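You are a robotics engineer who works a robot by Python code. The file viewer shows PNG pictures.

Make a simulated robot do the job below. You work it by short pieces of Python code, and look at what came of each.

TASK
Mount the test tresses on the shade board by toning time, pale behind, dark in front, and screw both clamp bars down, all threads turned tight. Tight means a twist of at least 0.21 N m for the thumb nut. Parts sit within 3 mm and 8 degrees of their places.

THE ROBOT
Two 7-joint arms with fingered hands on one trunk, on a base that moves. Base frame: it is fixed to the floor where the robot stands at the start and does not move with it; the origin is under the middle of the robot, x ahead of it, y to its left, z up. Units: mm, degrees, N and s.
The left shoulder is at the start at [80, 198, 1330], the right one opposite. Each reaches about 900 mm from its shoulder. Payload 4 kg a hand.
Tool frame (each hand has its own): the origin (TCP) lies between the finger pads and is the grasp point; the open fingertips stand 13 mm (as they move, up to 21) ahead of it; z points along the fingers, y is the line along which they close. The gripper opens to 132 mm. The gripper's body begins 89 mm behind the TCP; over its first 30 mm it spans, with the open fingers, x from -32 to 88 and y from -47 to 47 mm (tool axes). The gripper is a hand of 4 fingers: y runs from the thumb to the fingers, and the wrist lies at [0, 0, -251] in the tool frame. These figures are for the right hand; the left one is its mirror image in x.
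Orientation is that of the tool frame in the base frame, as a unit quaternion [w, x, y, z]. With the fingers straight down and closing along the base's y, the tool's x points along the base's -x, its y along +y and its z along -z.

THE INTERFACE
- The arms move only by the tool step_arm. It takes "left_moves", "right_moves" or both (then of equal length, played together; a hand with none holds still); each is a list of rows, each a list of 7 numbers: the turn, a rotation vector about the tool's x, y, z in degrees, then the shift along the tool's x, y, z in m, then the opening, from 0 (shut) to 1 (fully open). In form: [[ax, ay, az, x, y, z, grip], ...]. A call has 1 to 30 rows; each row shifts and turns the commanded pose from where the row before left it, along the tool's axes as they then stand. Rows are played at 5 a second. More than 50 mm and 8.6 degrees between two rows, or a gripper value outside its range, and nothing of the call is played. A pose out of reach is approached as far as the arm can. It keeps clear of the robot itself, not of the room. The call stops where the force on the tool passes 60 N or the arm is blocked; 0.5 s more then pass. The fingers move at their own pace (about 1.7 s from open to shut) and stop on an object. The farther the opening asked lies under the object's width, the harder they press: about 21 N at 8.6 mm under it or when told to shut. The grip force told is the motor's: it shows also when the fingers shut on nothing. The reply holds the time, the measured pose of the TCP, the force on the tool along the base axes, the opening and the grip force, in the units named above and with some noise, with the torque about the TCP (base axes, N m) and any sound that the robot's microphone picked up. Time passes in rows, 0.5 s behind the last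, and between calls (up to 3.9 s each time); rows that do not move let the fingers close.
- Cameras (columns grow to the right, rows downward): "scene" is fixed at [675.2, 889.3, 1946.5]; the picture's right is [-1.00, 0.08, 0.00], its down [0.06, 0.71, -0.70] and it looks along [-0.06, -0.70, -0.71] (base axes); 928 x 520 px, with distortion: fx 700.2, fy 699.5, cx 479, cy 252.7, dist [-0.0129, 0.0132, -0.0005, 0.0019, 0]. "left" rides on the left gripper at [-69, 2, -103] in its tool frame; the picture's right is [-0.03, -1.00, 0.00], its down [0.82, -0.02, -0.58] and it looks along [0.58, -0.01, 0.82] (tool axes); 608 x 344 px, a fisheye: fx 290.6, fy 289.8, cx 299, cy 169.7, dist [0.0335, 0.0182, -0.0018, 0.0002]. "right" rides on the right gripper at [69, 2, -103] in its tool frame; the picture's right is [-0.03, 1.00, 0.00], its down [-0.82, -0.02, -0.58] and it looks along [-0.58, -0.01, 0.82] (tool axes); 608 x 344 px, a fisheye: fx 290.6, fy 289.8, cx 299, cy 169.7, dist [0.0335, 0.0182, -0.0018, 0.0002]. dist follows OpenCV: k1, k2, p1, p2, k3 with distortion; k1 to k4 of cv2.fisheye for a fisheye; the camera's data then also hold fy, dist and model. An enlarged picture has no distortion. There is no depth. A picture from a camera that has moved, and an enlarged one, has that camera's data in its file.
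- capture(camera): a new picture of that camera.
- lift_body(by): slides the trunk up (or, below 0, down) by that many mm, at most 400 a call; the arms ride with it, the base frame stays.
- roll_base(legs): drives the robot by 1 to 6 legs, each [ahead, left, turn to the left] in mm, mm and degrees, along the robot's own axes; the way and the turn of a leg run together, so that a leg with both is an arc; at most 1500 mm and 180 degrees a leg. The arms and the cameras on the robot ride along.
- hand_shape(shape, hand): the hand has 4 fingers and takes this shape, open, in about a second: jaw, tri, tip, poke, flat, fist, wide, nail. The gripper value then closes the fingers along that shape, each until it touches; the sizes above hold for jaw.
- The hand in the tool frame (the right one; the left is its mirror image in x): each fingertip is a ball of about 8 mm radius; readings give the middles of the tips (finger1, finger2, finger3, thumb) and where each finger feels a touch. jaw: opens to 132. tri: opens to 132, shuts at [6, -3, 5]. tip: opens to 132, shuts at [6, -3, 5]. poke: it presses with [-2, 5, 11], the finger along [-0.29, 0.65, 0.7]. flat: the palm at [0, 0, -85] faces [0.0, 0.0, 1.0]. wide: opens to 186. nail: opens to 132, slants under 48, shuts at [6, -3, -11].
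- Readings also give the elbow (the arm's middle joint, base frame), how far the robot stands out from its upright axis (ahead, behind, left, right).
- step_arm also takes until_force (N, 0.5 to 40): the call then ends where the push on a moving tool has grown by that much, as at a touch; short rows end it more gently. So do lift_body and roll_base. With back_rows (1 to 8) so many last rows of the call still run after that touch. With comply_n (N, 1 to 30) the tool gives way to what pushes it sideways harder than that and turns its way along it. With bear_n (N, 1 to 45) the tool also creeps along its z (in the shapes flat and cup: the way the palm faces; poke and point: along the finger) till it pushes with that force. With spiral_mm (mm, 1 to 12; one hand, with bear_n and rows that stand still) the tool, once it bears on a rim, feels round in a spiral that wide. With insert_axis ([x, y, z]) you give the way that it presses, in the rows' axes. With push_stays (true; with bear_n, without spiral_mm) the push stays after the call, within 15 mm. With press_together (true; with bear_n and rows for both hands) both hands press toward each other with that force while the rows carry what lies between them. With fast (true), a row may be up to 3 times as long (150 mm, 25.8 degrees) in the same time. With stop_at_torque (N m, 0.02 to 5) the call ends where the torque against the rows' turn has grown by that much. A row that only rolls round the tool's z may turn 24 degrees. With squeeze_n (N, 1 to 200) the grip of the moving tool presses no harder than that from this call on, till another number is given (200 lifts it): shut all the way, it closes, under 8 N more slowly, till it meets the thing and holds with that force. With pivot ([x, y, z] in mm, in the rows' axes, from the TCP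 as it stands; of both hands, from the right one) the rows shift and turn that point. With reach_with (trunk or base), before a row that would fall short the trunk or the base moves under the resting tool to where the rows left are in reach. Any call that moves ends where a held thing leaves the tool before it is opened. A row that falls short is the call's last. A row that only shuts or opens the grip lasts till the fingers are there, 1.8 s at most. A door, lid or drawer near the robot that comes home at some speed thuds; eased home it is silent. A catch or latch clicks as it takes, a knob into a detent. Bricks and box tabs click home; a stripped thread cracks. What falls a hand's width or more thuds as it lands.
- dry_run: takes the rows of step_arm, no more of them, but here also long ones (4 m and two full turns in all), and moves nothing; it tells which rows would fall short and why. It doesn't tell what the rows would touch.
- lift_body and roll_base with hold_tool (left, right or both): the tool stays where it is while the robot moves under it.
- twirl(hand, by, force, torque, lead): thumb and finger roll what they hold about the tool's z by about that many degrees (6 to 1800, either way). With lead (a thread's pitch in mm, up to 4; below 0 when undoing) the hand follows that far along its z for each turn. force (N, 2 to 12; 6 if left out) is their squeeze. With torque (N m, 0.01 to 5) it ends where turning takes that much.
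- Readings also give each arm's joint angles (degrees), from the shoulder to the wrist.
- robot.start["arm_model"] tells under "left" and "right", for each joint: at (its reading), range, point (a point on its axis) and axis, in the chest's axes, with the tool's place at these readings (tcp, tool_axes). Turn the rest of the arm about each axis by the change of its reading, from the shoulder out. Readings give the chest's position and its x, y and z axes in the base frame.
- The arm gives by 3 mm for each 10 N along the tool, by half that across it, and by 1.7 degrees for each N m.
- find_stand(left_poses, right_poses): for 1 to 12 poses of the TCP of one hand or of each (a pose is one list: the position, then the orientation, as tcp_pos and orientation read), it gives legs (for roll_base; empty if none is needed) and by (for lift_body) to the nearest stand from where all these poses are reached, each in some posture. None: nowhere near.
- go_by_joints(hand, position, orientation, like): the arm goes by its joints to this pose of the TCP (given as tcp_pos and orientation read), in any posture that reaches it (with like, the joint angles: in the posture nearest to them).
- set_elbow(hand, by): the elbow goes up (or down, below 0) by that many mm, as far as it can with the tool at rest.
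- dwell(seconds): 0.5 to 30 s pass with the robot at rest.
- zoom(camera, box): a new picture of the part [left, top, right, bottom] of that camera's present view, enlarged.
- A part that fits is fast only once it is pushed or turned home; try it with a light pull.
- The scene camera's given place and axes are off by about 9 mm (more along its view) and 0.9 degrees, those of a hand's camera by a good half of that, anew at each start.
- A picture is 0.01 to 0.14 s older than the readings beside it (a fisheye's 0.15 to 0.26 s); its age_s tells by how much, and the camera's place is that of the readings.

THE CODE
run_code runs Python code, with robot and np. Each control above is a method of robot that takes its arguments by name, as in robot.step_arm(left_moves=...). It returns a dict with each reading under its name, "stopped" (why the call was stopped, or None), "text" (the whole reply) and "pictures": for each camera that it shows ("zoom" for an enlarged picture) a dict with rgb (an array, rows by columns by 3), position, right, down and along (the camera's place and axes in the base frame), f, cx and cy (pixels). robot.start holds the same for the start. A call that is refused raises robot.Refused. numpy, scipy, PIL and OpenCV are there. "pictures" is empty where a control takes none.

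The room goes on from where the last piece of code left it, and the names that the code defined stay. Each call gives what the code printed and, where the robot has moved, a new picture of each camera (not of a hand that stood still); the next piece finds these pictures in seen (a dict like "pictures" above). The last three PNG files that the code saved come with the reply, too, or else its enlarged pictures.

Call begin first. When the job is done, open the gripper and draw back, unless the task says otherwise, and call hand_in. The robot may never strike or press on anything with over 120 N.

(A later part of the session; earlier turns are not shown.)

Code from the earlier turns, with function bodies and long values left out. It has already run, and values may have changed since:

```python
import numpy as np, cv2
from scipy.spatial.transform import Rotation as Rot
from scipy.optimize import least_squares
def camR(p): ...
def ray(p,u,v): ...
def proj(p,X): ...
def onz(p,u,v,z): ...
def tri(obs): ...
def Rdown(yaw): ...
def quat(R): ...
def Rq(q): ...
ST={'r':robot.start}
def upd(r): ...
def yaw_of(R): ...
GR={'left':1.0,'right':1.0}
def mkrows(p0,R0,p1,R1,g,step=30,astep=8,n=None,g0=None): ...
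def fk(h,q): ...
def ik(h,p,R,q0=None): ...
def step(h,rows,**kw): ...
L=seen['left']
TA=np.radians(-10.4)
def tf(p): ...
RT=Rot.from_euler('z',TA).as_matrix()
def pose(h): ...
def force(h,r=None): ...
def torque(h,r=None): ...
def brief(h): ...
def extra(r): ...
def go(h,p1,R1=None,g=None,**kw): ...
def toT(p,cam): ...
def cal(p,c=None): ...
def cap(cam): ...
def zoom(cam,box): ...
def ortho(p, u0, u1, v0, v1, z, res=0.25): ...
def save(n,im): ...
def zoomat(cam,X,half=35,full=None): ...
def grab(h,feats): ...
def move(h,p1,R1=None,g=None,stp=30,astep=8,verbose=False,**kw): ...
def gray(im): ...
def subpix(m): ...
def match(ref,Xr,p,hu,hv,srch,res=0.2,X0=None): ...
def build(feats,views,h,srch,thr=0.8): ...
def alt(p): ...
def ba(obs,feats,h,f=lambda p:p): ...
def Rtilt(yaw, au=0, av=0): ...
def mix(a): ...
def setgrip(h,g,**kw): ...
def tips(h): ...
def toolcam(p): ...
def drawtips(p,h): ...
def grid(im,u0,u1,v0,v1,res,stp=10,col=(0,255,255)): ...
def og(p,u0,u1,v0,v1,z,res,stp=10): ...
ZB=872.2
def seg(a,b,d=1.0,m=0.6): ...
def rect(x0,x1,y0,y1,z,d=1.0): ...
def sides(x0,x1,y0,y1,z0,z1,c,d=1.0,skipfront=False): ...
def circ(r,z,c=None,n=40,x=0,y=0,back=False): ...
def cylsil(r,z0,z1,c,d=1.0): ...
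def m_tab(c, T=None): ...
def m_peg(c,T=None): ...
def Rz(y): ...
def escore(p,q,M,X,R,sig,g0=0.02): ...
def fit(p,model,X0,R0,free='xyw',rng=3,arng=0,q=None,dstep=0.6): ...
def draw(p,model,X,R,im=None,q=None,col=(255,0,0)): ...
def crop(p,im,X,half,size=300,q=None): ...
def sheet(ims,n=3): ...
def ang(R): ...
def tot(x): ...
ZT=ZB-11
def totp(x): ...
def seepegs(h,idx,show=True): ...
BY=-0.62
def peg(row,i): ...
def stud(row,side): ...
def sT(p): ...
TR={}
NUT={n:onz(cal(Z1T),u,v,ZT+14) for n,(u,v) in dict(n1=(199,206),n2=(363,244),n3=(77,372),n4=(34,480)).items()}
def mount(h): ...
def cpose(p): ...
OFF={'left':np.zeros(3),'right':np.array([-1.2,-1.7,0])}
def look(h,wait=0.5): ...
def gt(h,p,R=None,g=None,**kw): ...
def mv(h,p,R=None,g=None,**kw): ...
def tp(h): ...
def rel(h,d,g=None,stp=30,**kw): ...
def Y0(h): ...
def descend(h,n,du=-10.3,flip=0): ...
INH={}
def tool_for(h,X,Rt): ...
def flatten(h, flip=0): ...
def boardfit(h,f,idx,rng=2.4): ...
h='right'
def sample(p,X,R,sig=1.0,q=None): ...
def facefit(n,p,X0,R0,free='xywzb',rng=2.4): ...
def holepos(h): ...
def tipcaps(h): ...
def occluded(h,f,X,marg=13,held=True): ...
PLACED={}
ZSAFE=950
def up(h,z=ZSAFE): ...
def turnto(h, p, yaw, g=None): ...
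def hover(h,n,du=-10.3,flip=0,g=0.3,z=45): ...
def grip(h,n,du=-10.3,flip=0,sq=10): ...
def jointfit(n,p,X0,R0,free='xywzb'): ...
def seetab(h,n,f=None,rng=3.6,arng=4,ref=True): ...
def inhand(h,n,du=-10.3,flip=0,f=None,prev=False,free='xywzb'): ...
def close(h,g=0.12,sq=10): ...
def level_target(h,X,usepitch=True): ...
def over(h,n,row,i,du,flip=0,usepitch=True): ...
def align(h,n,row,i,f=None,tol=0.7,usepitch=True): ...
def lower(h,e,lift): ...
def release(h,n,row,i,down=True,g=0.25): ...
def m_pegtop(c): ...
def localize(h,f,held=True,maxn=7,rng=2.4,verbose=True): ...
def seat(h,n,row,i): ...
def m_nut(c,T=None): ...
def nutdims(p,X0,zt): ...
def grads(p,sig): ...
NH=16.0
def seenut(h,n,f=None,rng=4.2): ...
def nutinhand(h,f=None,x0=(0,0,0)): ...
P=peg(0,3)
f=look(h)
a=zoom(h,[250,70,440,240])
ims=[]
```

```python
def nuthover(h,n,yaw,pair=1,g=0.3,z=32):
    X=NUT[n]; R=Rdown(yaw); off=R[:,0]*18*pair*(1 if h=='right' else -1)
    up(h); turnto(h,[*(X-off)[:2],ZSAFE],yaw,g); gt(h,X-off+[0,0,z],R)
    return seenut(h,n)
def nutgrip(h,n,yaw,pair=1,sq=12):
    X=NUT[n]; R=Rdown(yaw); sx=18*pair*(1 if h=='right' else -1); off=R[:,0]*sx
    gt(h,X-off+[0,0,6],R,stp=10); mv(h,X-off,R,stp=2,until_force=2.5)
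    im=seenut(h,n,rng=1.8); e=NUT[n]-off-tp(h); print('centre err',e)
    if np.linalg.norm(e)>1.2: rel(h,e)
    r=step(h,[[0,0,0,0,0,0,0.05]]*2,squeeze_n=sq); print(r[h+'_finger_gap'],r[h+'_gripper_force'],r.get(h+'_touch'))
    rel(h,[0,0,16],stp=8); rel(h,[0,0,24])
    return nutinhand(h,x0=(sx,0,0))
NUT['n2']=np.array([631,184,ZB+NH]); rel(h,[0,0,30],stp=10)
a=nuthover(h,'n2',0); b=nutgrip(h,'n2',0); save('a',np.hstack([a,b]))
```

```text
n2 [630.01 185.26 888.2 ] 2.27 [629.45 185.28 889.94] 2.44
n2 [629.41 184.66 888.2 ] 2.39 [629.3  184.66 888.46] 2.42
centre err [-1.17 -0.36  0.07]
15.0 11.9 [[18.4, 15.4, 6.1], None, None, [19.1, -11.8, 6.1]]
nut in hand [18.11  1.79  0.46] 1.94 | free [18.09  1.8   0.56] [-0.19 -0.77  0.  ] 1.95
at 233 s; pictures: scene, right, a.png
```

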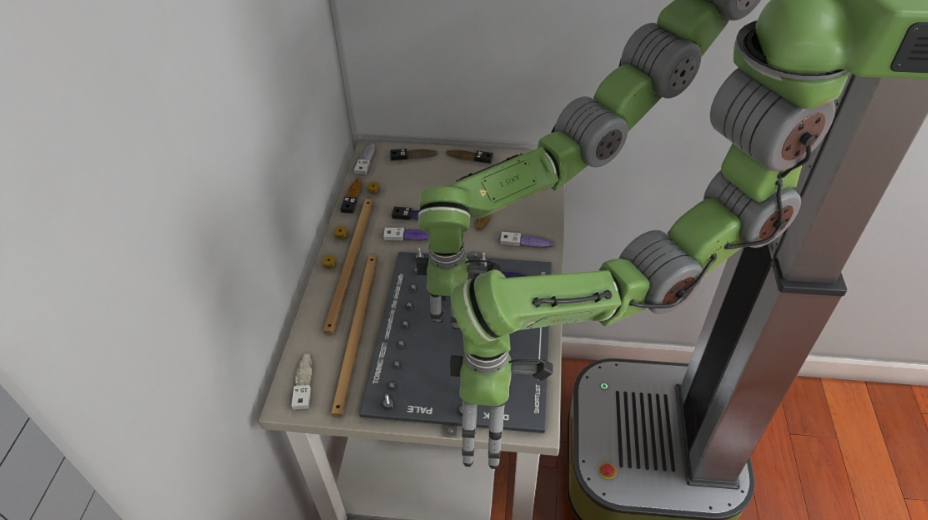

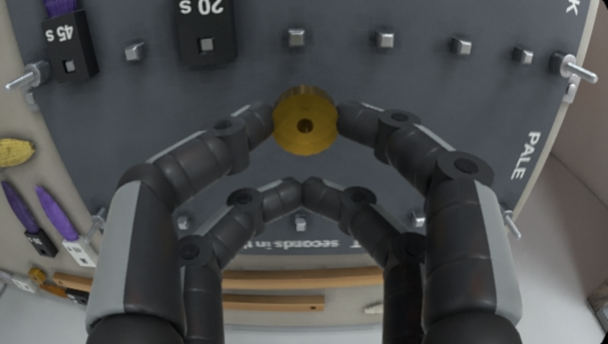

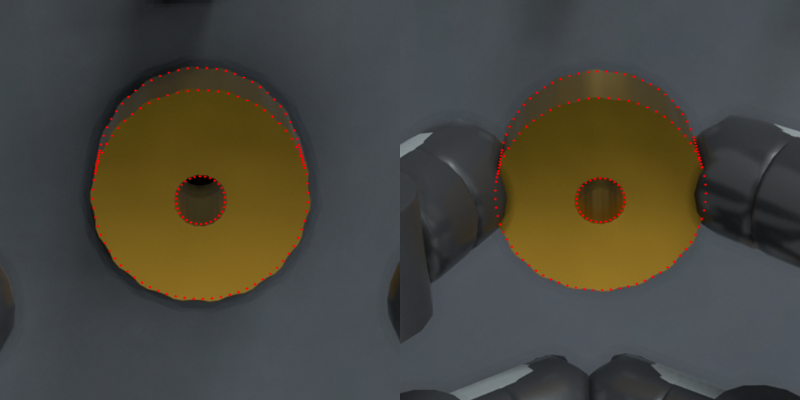

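```python
up(h); gt(h,[750,-255,ZSAFE],Rdown(0)); gt(h,[750,-255,ZT+NH+6],stp=15)
r=rel(h,[0,0,-9],stp=1.5,until_force=2.5,verbose=True)
r=setgrip(h,0.3); extra(r); rel(h,[0,0,35],stp=12); NUT['n2']=np.array([732,-253.5,ZT+NH]); a=seenut(h,'n2'); print(ST['r'].get('right_touch'))
save('a',a)
```

```text
right p [ 752.16 -253.18  876.  ] yaw -0.2 z [0.002, -0.004, -1.0] F [-0.9 -1.1  1.5] T [0.03 0.08 0.03] gap 15.0 gf 11.7 stop None
   > right_touch: [[18.4, 14.5, 5.8], -, -, [18.4, -12.1, 6.1]]
   > left_mean force: [0.11, 0.19, 0.07]
   > right_mean force: [-0.21, -0.3, 1.93]
   > right_touch: [-, [-18.3, 27.7, 15.6], [-18.2, -26.7, 14.7], -]
n2 [ 732.31 -253.72  877.2 ] 2.18 [ 732.35 -253.72  877.08] 2.18
None
at 245 s; pictures: scene, right, a.png
```

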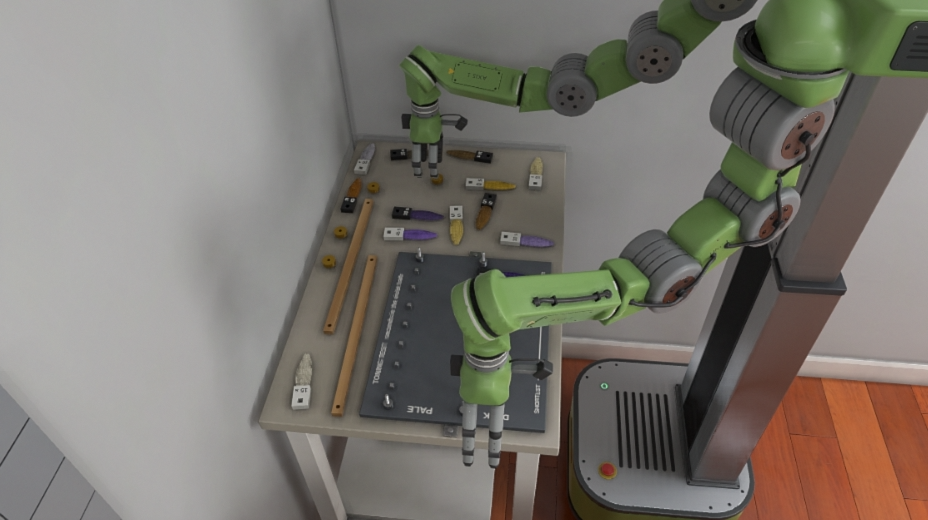

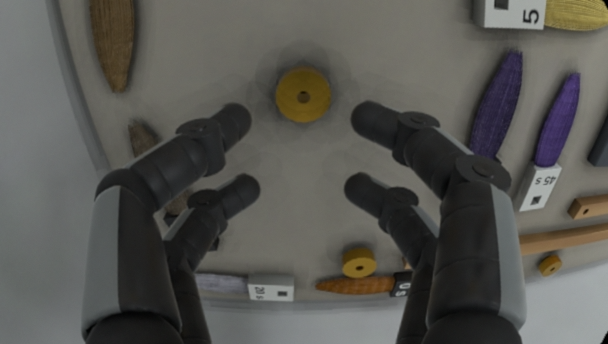

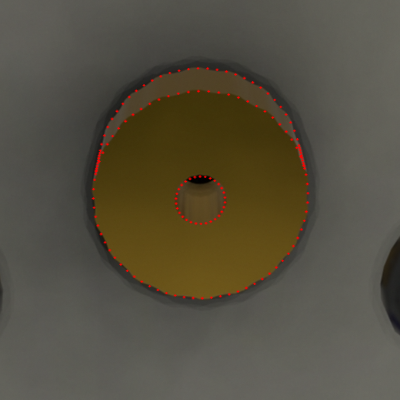

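```python
up(h); gt(h,[620,-200,980],Rdown(0))
s=cap('scene'); 
save('a',np.hstack([og(s,-250,750,-450,450,300,1.8,100),og(s,-250,750,-450,450,200,1.8,100)]))
l=cap('left'); z=zoom('left',[200,60,340,260]); save('b',z['rgb']); LZ=z
def chest(): return RT.T@np.array(ST['r']['chest position'])
print(chest())
cL=sT(L); cL['cam']='scene'; cL2=dict(cL)
print('leg',tri([(cL2,346,54),(l,279,89)]))
print('shelf corner',tri([(cL2,353,110)]+[(cal(s),497,452)]))
```

```text
[ 132.6     2.07 1405.8 ]
leg (array([448.14, 332.79, 793.65]), [171.9, 171.9])
shelf corner (array([510.51, 288.5 , 553.13]), [47.87, 47.87])
at 248 s; pictures: scene, right, a.png, b.png
```

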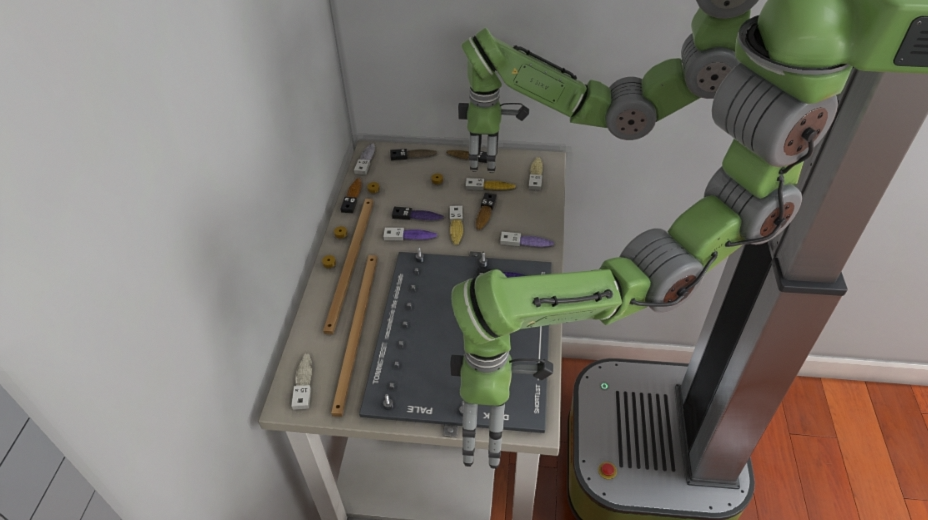

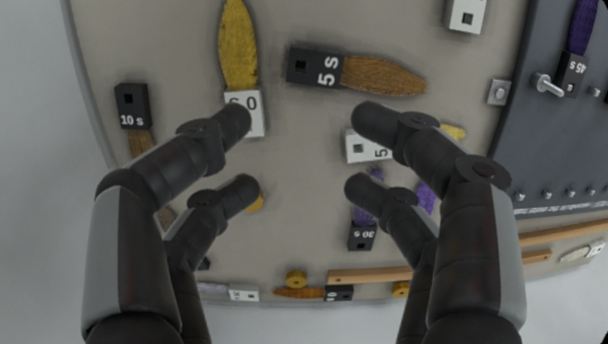

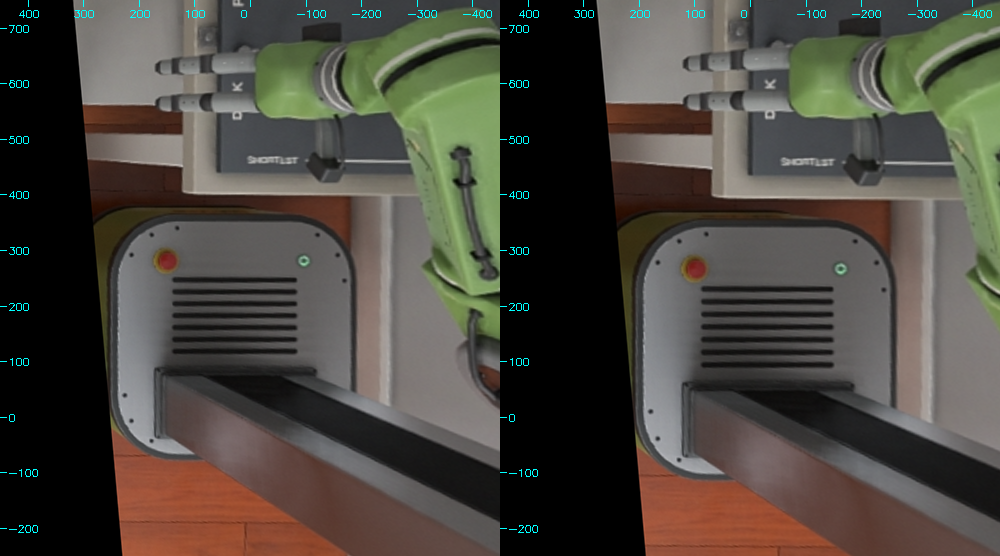

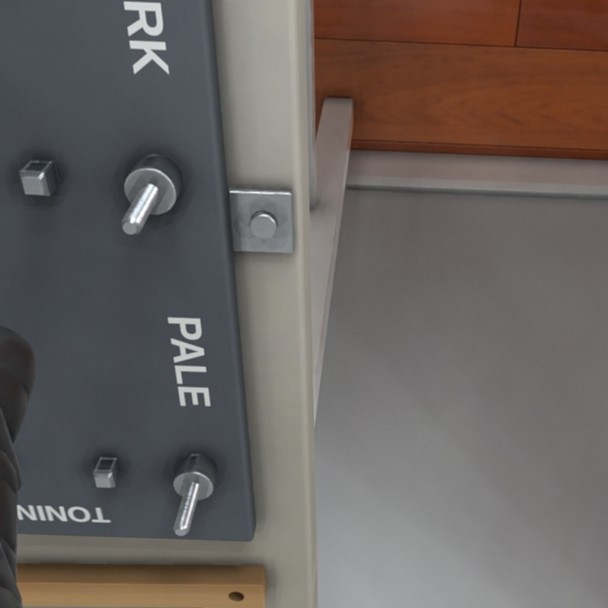

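```python
def heading():
    a=np.array(ST['r']['chest axes'],float)[0]; return np.degrees(np.arctan2(a[1],a[0])-TA)
def drive(u,v,hd=0):
    c=chest(); d=Rz(heading()).T@np.array([u-c[0],v-c[1],0])
    r=upd(robot.roll_base(legs=[[float(d[0]),float(d[1]),float(hd-heading())]])); extra(r); print('base',chest(),'%.1f'%heading(),r['stopped']); return r
drive(195,40)
TR['d30']=(np.array([811.5,-133.5,ZB]),0.)
b=hover(h,'d30',g=0.28); save('a',b)
```

```text
base [ 201.29   41.11 1405.  ] 0.1 None
d30 [ 806.7  -134.88  872.2 ] -1.7 s=1.85 free z: [ 806.71 -135.14  872.23] 1.76 off [-0.28 -2.52  0.6 ]
at 253 s; pictures: scene, right, left, a.png
```

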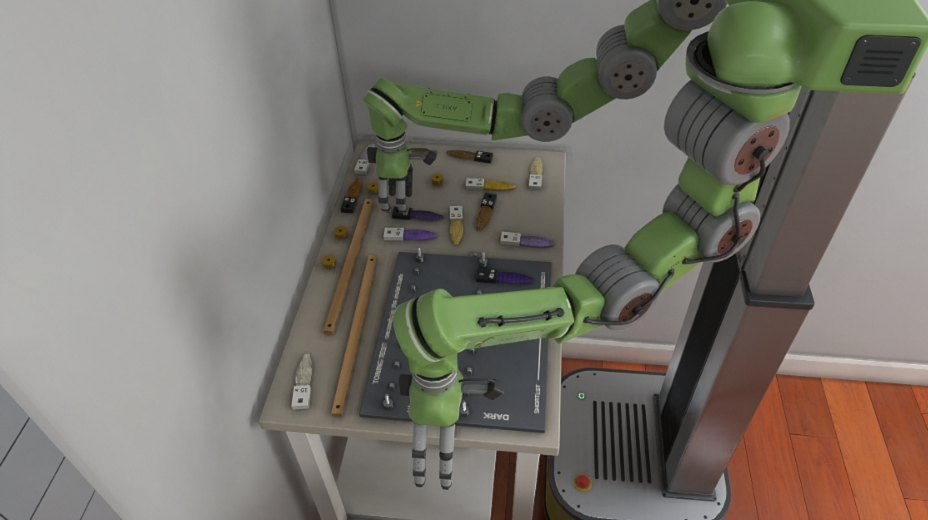

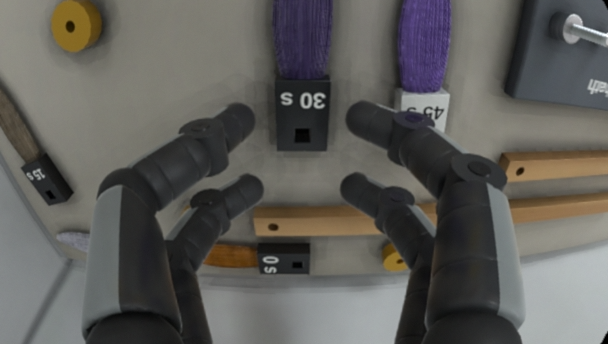

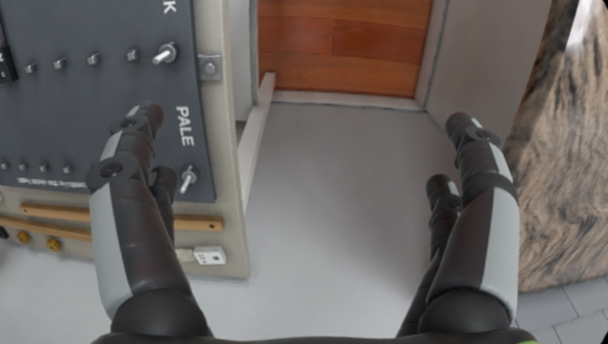

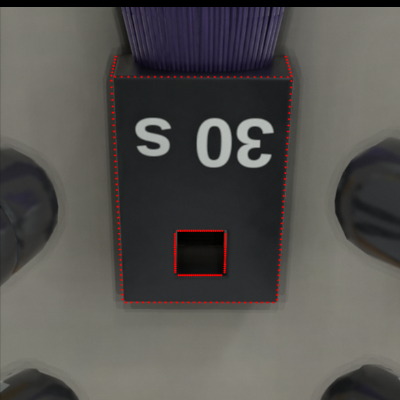

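```python
def step(h,rows,**kw):
    r=None
    for i in range(0,len(rows),30):
        r=upd(robot.step_arm(**{h+'_moves':rows[i:i+30]},**kw))
        short=[l for l in r['text'].split('\n') if 'out of reach' in l]
        r['short']=bool(short)
        if short: print('!!',short)
        for l in r['text'].split('\n'):
            if 'sound' in l or 'heard' in l or 'thud' in l or 'click' in l or 'crack' in l: print('!!',l)
        if r['stopped'] or short: break
    GR[h]=rows[-1][6]
    return r
def grip(h,n,du=-10.3,flip=0,sq=10):
    descend(h,n,du,flip)
    im=seetab(h,n,rng=1.8,arng=0,ref=False); X,w=TR[n]; e=X+Rz(w)[:,0]*du-tp(h); print('centre err',e)
    if abs(e[2]+2.8)>2: raise RuntimeError('touch height odd')
    if np.hypot(*e[:2])>1.2:
        rel(h,[e[0],e[1],1.0]); step(h,mkrows(*pose(h),pose(h)[0]+[0,0,-4],pose(h)[1],GR[h],1),until_force=2.5)
    if force(h)[2]<1.5: rel(h,[0,0,-0.6])
    close(h,g=0.12 if du<-5 else 0.07,sq=sq)
    rel(h,[0,0,16],stp=8); rel(h,[0,0,30])
    return inhand(h,n,du,flip)
b=grip(h,'d30')
c,f=over(h,'d30',0,5,-10.3,usepitch=False)
e,ims=align(h,'d30',0,5,f)
l,d=lower(h,e,5)
save('a',np.hstack([b,c,d])); save('b',sheet(ims,5)); print(ST['r'].get('right_touch'))
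```

```text
touch [ 798.78 -134.54  875.9 ] [ 0.1 -1.1  0.3] True
d30 [ 806.92 -133.07  872.2 ] -1.5 s=1.76 free z: [ 807.54 -133.05  871.19] 1.83 off [-1.44 -0.55  1.41]
centre err [-0.3  -0.56 -4.41]
closed 27.3 10.0 [[18.7, 14.2, 4.2], [-18.0, 14.4, 4.3], [-18.2, -14.2, 4.1], [18.9, -13.8, 4.5]]
inhand [-9.94 -0.17  2.82] rpy [-0.   -0.42  0.09] ncc=0.950 es=1.74
inhand [-9.61 -0.    2.58] rpy [ 0.   -0.34  0.29] ncc=0.980 es=1.49
  loc [((0, 2), 1.42), ((1, 5), 1.78), ((1, 4), 1.62), ((1, 6), 1.56), ((0, 1), 1.29)] corr [ 1.4  -0.15 -0.69] rot [ 0.   -0.04 -0.08] res 0.9
hole - peg [ 0.95  0.91 13.86] yaw -0.1
  loc [((0, 2), 1.42), ((1, 5), 1.8), ((1, 6), 1.57), ((1, 4), 1.61), ((0, 1), 1.3)] corr [ 0.46 -0.1   0.15] rot [ 0.01 -0.1  -0.09] res 1.0
hole - peg [ 0.63 -0.76 13.41] yaw -0.1
  loc [((0, 2), 1.41), ((1, 5), 1.79), ((1, 4), 1.62), ((1, 6), 1.56), ((0, 1), 1.29)] corr [ 0.36 -0.03  0.05] rot [-0.02 -0.09 -0.02] res 0.9
hole - peg [ 0.51  0.52 13.7 ] yaw -0.1
  loc [((0, 2), 1.41), ((1, 5), 1.77), ((1, 6), 1.56), ((1, 4), 1.61)] corr [ 1.21  0.14 -0.62] rot [-0.01 -0.06  0.04] res 0.6
hole - peg [-0.97  0.06 13.04] yaw -0.1
  loc [((0, 2), 1.43), ((1, 5), 1.8), ((1, 6), 1.56), ((1, 4), 1.6), ((0, 1), 1.32)] corr [0.96 0.54 0.19] rot [ 0.02 -0.08  0.01] res 0.5
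hole - peg [ 0.15  0.21 13.34] yaw -0.1
lift now 5.6 F [-0.7 -0.2 -0.3] False
[[17.7, 13.6, 3.4], [-18.1, 13.7, 4.0], [-17.6, -13.6, 4.7], [18.8, -14.1, 3.6]]
at 272 s; pictures: scene, right, a.png, b.png
```

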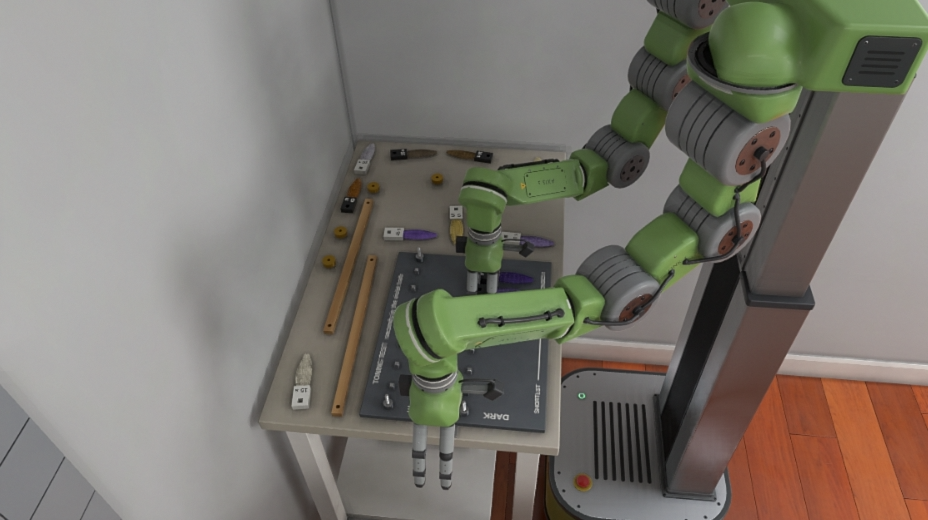

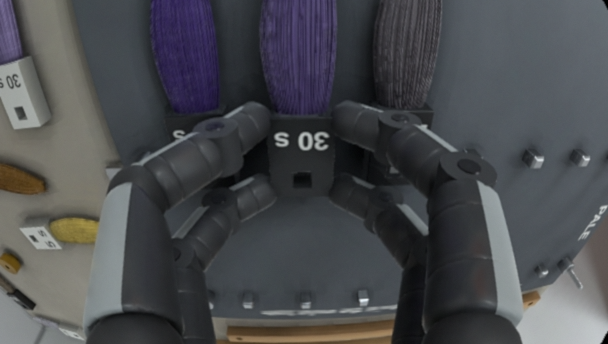

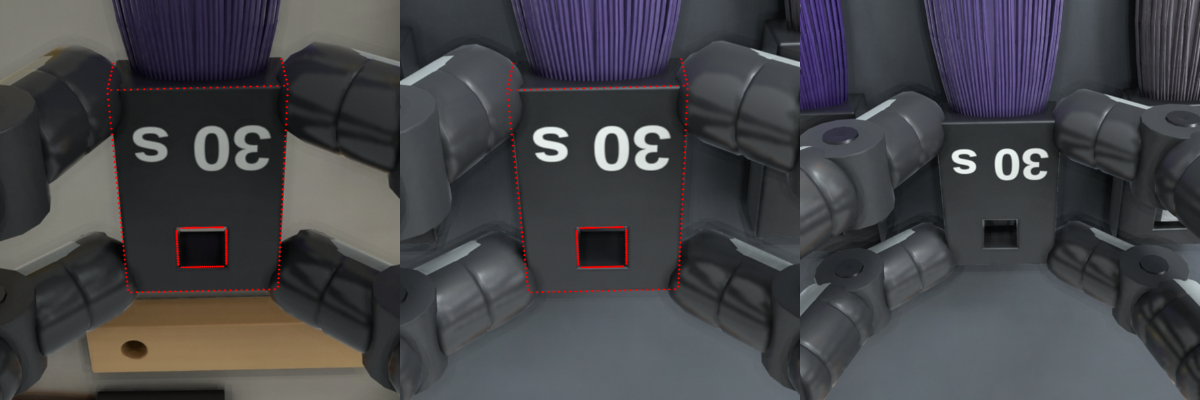

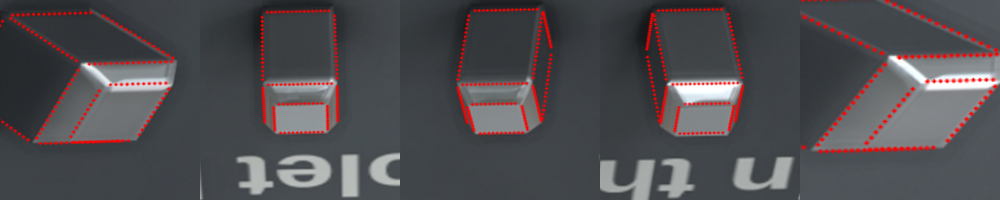

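```python
r=rel(h,[0,0,-1.5],stp=0.75,until_force=2.5,verbose=True)
a=release(h,'d30',0,5,down=False,g=0.245); save('a',a)
```

```text
right p [593.29  95.06 889.6 ] yaw -1.0 z [0.004, 0.004, -1.0] F [1.3 0.  0. ] T [ 0.03 -0.03 -0.02] gap 27.2 gf 10.2 stop None
   > right_touch: [[18.0, 13.9, 3.7], [-17.7, 14.7, 3.6], [-18.1, -14.4, 4.4], [18.9, -14.1, 4.8]]
opened 30.6 [0.4 0.5 0.8] [[17.7, 24.4, 4.5], [-18.2, 19.2, 5.2], [-18.2, -21.8, 5.5], None]
  loc [((0, 5), 2.65), ((0, 2), 1.49), ((1, 5), 1.86), ((1, 4), 1.78), ((1, 6), 1.66), ((0, 1), 1.32)] corr [ 0.49 -0.77 -0.49] rot [-0.04  0.   -0.11] res 0.8
seat d30 [ 0.23 -0.33 -0.3 ] [-0.   -1.    1.26] 0.984
at 276 s; pictures: scene, right, a.png
```

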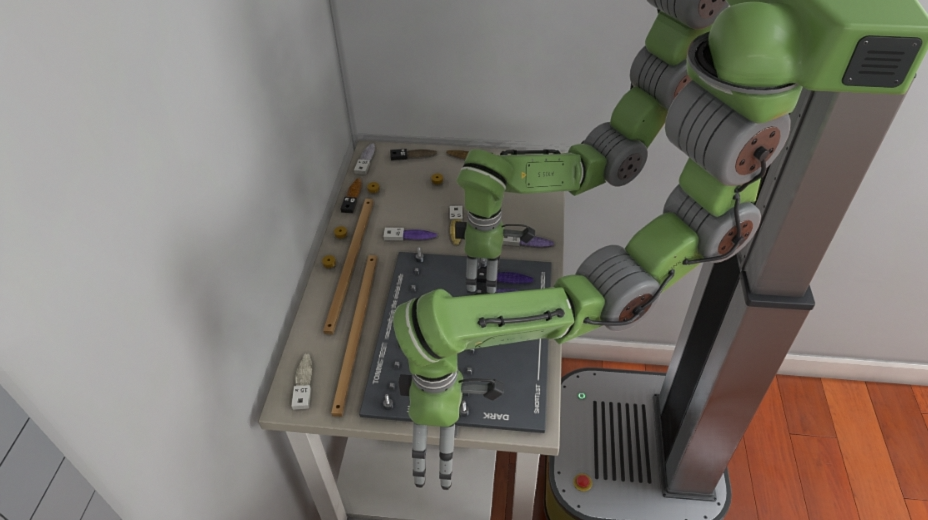

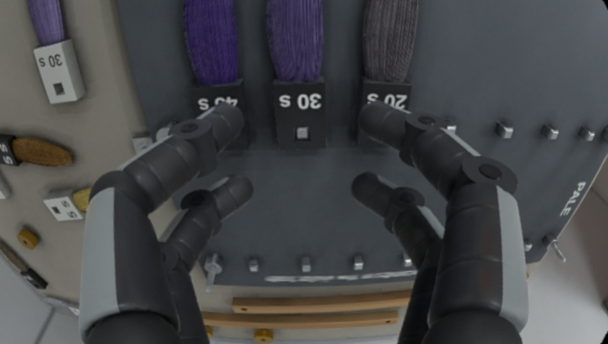

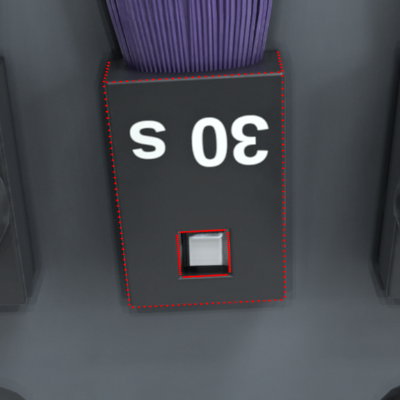

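```python
TXT=[]; LOC={}
def localize(h,f,held=True,maxn=6,rng=2.4,verbose=True,occ=None):
    q=cal(f); t,_=cpose(f); cand=[]
    occ=occ or (lambda X,m=13: occluded(h,f,X,m,held))
    def vis(X,m=13,far=290):
        uv=proj(q,X)[0]
        return 25<uv[0]<583 and 15<uv[1]<325 and np.linalg.norm(X-q['position'])<far and not occ(X,m)
    for row in (0,1):
        for i in range(7):
            top=peg(row,i)+[0,0,10]
            if PLACED.get((row,i))!='covered' and vis(top): cand.append((np.linalg.norm(top-t),row,i))
    cand.sort(); ob=[]; ims=[]
    for _,row,i in cand[:maxn]:
        X0=peg(row,i); p=zoomat(h,X0+[0,0,5],20,f)
        if p is None: continue
        m=m_pegtop if (row,i) in PLACED else m_peg
        X,R,s=fit(p,m,X0,Rz(BY),'xy',rng=rng,dstep=0.4 if m is m_pegtop else 0.6)
        if s>1.25: ob.append(((row,i),X0+[0,0,9],X+[0,0,9],s,0.25 if m is m_pegtop else 0.15))
        ims.append(crop(p,draw(p,m,X,R),X+[0,0,8],12,200))
    tc=sorted([(np.linalg.norm(X-t),k) for k,(X,_) in enumerate(TXT) if all(vis(X+e,10,240) for e in ([-4,-9,0],[-4,9,0],[4,9,0],[4,-9,0]))])
    for _,k in tc[:3]:
        X0,T=TXT[k]; p=zoomat(h,X0,22,f)
        if p is None: continue
        im=gray(ortho(cal(p),X0[0]-10,X0[0]+10,X0[1]-14,X0[1]+14,ZB,0.125))
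        i,j,s=subpix(cv2.matchTemplate(im,T,cv2.TM_CCOEFF_NORMED))
        if s>0.8: ob.append(('t%d'%k,X0,X0+[4-i*0.125,4-j*0.125,0],s,0.12))
    c=q['position']
    def res(x):
        D=Rot.from_rotvec(np.radians(x[3:])).as_matrix(); out=[]
        for _,Xt,Xm,s,sg in ob:
            d=D@(Xm-c); d/=np.linalg.norm(d); e=Xt-(c+x[:3]); out.append((e-d*(e@d))/sg)
        return np.r_[np.array(out).ravel(),x[:3]/0.9,x[3:]/0.15]
    while True:
        o=least_squares(res,np.zeros(6),loss='soft_l1'); x=o.x
        rr=np.linalg.norm(o.fun[:-6].reshape(-1,3),axis=1)
        if len(ob)>2 and rr.max()>2.5: print('  drop',ob[rr.argmax()][0],rr.max().round(1)); ob.pop(rr.argmax())
        else: break
    D=Rot.from_rotvec(np.radians(x[3:])).as_matrix()
    t2=c+x[:3]+D@(t-c); OFF[h]=t2-f['tool'][0]; LOC[h]=(x[:3],D)
    if verbose: print('  loc',[k for k,*_ in ob],'corr',t2-t,'res',rr.max().round(1) if ob else None)
    return len(ob),ims
def lcal(p):
    q=cal(p); d,D=LOC[p['cam']]; q['position']=q['position']+d
    for k in ('right','down','along'): q[k]=D@q[k]
    return q
ims=[]
def addtext(h,vs):
    f=look(h); localize(h,f,held=False,maxn=7); out=[]
    for v in vs:
        X=np.array([766+(v-46)*0.0108,v,ZB]); p=zoomat(h,X,22,f)
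        im=ortho(lcal(p),X[0]-6,X[0]+6,X[1]-10,X[1]+10,ZB,0.125); out.append(im); NEW.append((X,gray(im)))
    return out
NEW=[]
up(h); gt(h,[715,80,930],Rdown(0),g=1.0); ims+=addtext(h,[52,72,92,112])
gt(h,[715,165,930]); ims+=addtext(h,[132,152,172,192,212])
TXT+=NEW
save('a',sheet(ims[::-1],5))
```

```text
loc [(1, 5), (1, 6), (1, 4), (1, 1)] corr [ 0.17 -0.77  0.83] res 0.5
  loc [(1, 3), (1, 4), (1, 2), (1, 5)] corr [ 0.11 -0.33 -0.29] res 0.2
at 280 s; pictures: scene, right, a.png
```

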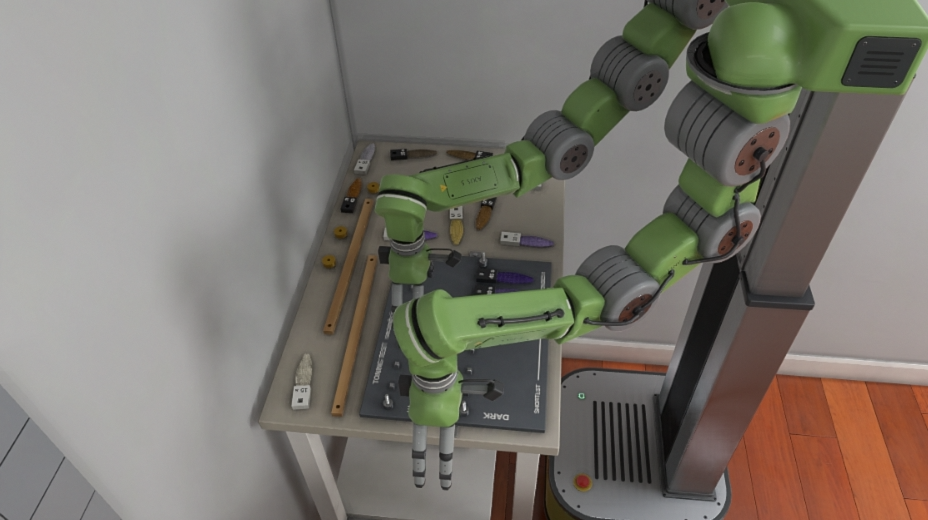

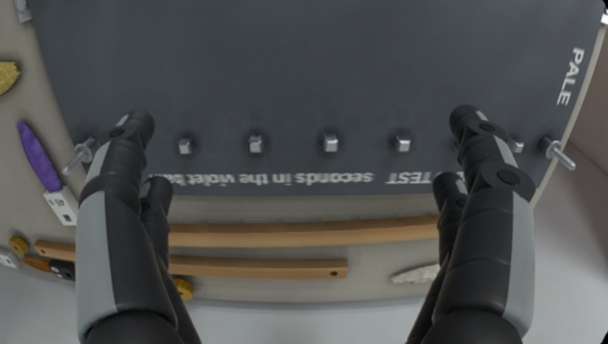

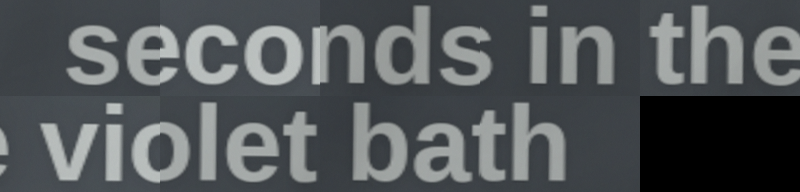

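```python
def align(h,n,row,i,f=None,tol=0.8):
    for k in range(6):
        f=f or look(h); nb,ims=localize(h,f); f=None
        X,Rr=holepos(h); e=X-Rr[:,2]*11-peg(row,i); print('hole - peg',e,'yaw %.1f'%(ang(Rr)-BY))
        if nb<2: raise RuntimeError('few landmarks')
        if np.abs(e[:2]).max()<tol and abs(ang(Rr)-BY)<1.0: return e,ims
        p,R=pose(h); dw=-(ang(Rr)-BY) if abs(ang(Rr)-BY)>0.5 else 0
        move(h,p+np.array([-e[0]*0.7,-e[1]*0.7,0]),Rz(dw)@R)
    return e,ims
def pick(h,n,du=-10.3,flip=0,g=0.29):
    a=hover(h,n,du,flip,g); b=grip(h,n,du,flip,sq=10 if du<-5 else 12)
    xl,Rl=INH[h]
    if abs(xl[2]-3)>2.5 or not ST['r'].get(h+'_touch'): save('a',np.hstack([a,b])); raise RuntimeError('odd grip')
    return b
def mount_(h,n,row,i,du=-10.3,flip=0):
    c,f=over(h,n,row,i,du,flip,usepitch=du>-5)
    e,ims=align(h,n,row,i,f)
    nb=(row,i-1) in PLACED or (row,i+1) in PLACED
    l,d=lower(h,e,4.2 if nb else 2)
    if l>6.3: save('a',np.hstack([c,d])); raise RuntimeError('not on the peg')
    s=release(h,n,row,i,down=not nb,g=0.245)
    return np.hstack([c,d,s])
b=pick(h,'p45',1.5); save('b',b)
save('a',mount_(h,'p45',1,6,1.5))
```

```text
p45 [813.36 -67.62 872.2 ] 4.2 s=2.29 free z: [813.67 -67.6  871.52] 2.34 off [ 0.03 -2.71  1.24]
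touch [815.76 -67.11 874.54] [-0.5  0.4  1.1] True
p45 [813.61 -66.47 872.2 ] 4.1 s=2.27 free z: [813.82 -66.46 871.79] 2.30 off [ 0.06 -2.03  2.56]
centre err [-0.16  0.04 -3.66]
closed 22.6 12.4 [[17.5, 14.1, 5.0], None, None, [19.8, -13.9, 3.6]]
inhand [1.89 0.71 3.06] rpy [-0.   -1.16 -0.35] ncc=0.898 es=1.26
inhand [2.06 0.67 2.52] rpy [-0.   -1.15 -0.3 ] ncc=0.911 es=2.02
  loc [(1, 4), (1, 3), 't7'] corr [ 0.69 -0.05 -0.37] res 1.3
hole - peg [ 1.19 -0.59 14.03] yaw 0.1
  loc [(1, 4), (1, 3), 't7', 't8'] corr [ 0.12 -0.22  0.47] res 0.9
hole - peg [ 0.72  0.89 13.76] yaw 0.1
  loc [(1, 4), (1, 3), 't7'] corr [-1.02  0.24 -0.1 ] res 1.1
hole - peg [ 0.08 -0.8  14.1 ] yaw 0.1
  loc [(1, 4), (1, 3), 't7'] corr [ 1.66 -0.04  0.36] res 0.8
hole - peg [-0.14  0.32 13.95] yaw 0.1
lift now 0.4 F [ 0.5 -0.  -0.7] False
right p [737.47  46.8  884.2 ] yaw -0.3 z [-0.017, -0.01, -1.0] F [ 0.8  0.6 -0.1] T [0.06 0.02 0.  ] gap 22.2 gf 12.5 stop stopped in row 4 (right hand): the force on the tool changed by as much as was asked; the commanded pose now lies on the row's line, as far along as the tool got
   > right_touch: [[17.8, 13.6, 4.6], -, -, [18.7, -14.1, 3.8]]
   > stopped in row 4 (right hand): the force on the tool changed by as much as was asked; the commanded pose now lies on the row's line, as far along as the tool got
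opened 30.0 [0.4 0.4 0. ] [[14.0, 24.5, 14.1], None, None, None]
  loc [(1, 6), (1, 3), (1, 2), 't0', 't1'] corr [ 0.38 -0.83 -0.34] res 0.9
seat p45 [-0.15 -0.19  0.29] [-0.   -0.35 -0.39] 0.982
at 308 s; pictures: scene, right, b.png, a.png
```

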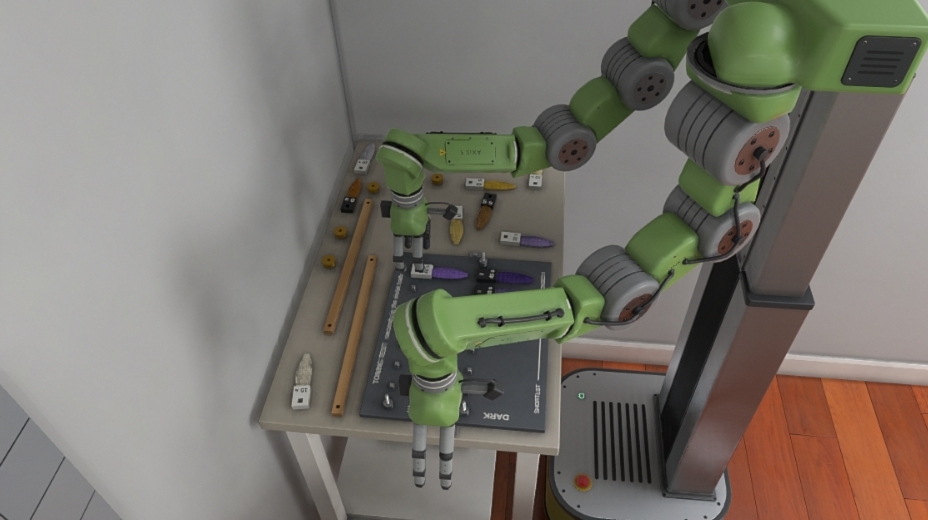

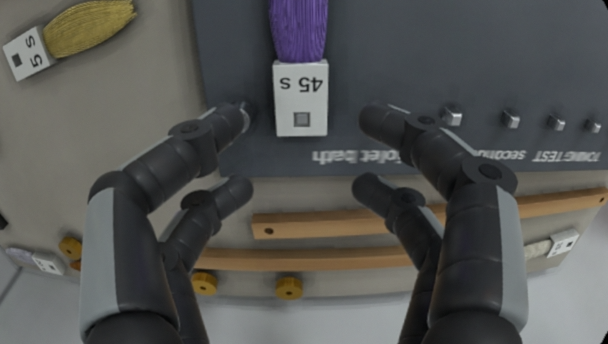

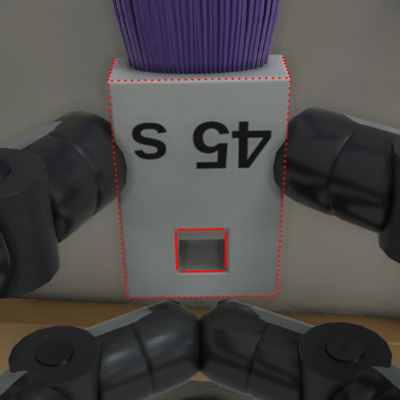

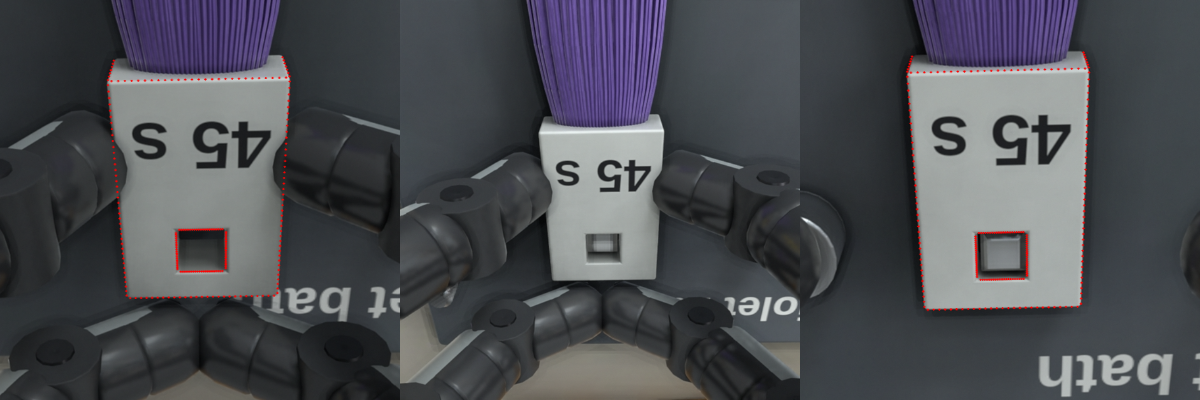

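```python
b=pick(h,'p30')
save('a',np.hstack([b,mount_(h,'p30',1,5)]))
```

```text
p30 [560.46 -75.95 872.2 ] -2.6 s=2.22 free z: [560.66 -75.95 871.8 ] 2.26 off [-1.21 -2.69  1.03]
touch [549.89 -76.11 875.33] [0.1 0.3 1.4] True
p30 [561.52 -74.77 872.2 ] -2.4 s=2.06 free z: [562.01 -74.8  871.47] 2.15 off [ 0.89 -1.94  1.4 ]
centre err [-0.3  1.1 -3.4]
closed 25.9 10.0 [[18.7, 14.1, 4.1], [-18.1, 13.7, 3.1], [-18.9, -14.5, 4.9], [18.0, -14.5, 5.1]]
inhand [-10.39   0.11   3.02] rpy [-0.   -0.15 -1.16] ncc=0.947 es=1.17
inhand [-10.81  -0.2    3.21] rpy [-0.    0.41 -1.33] ncc=0.952 es=1.79
  loc [(1, 2), (1, 1)] corr [ 0.54 -0.41 -0.11] res 0.2
hole - peg [ 0.55  1.79 12.64] yaw -0.2
  loc [(1, 2)] corr [ 0.02 -1.09 -1.06] res 0.2
hole - peg [ 0.74  0.02 13.39] yaw -0.2
Traceback (most recent call last):
  File "code54", line 3, in <module>
    save('a',np.hstack([b,mount_(h,'p30',1,5)]))
                          ~~~~~~^^^^^^^^^^^^^
  File "code53", line 18, in mount_
    e,ims=align(h,n,row,i,f)
          ~~~~~^^^^^^^^^^^^^
  File "code53", line 6, in align
    if nb<2: raise RuntimeError('few landmarks')
             ^^^^^^^^^^^^^^^^^^^^^^^^^^^^^^^^^^^
RuntimeError: few landmarks
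at 325 s; pictures: scene, right, 664_zoom.png, 668_zoom.png, 669_zoom.png
```

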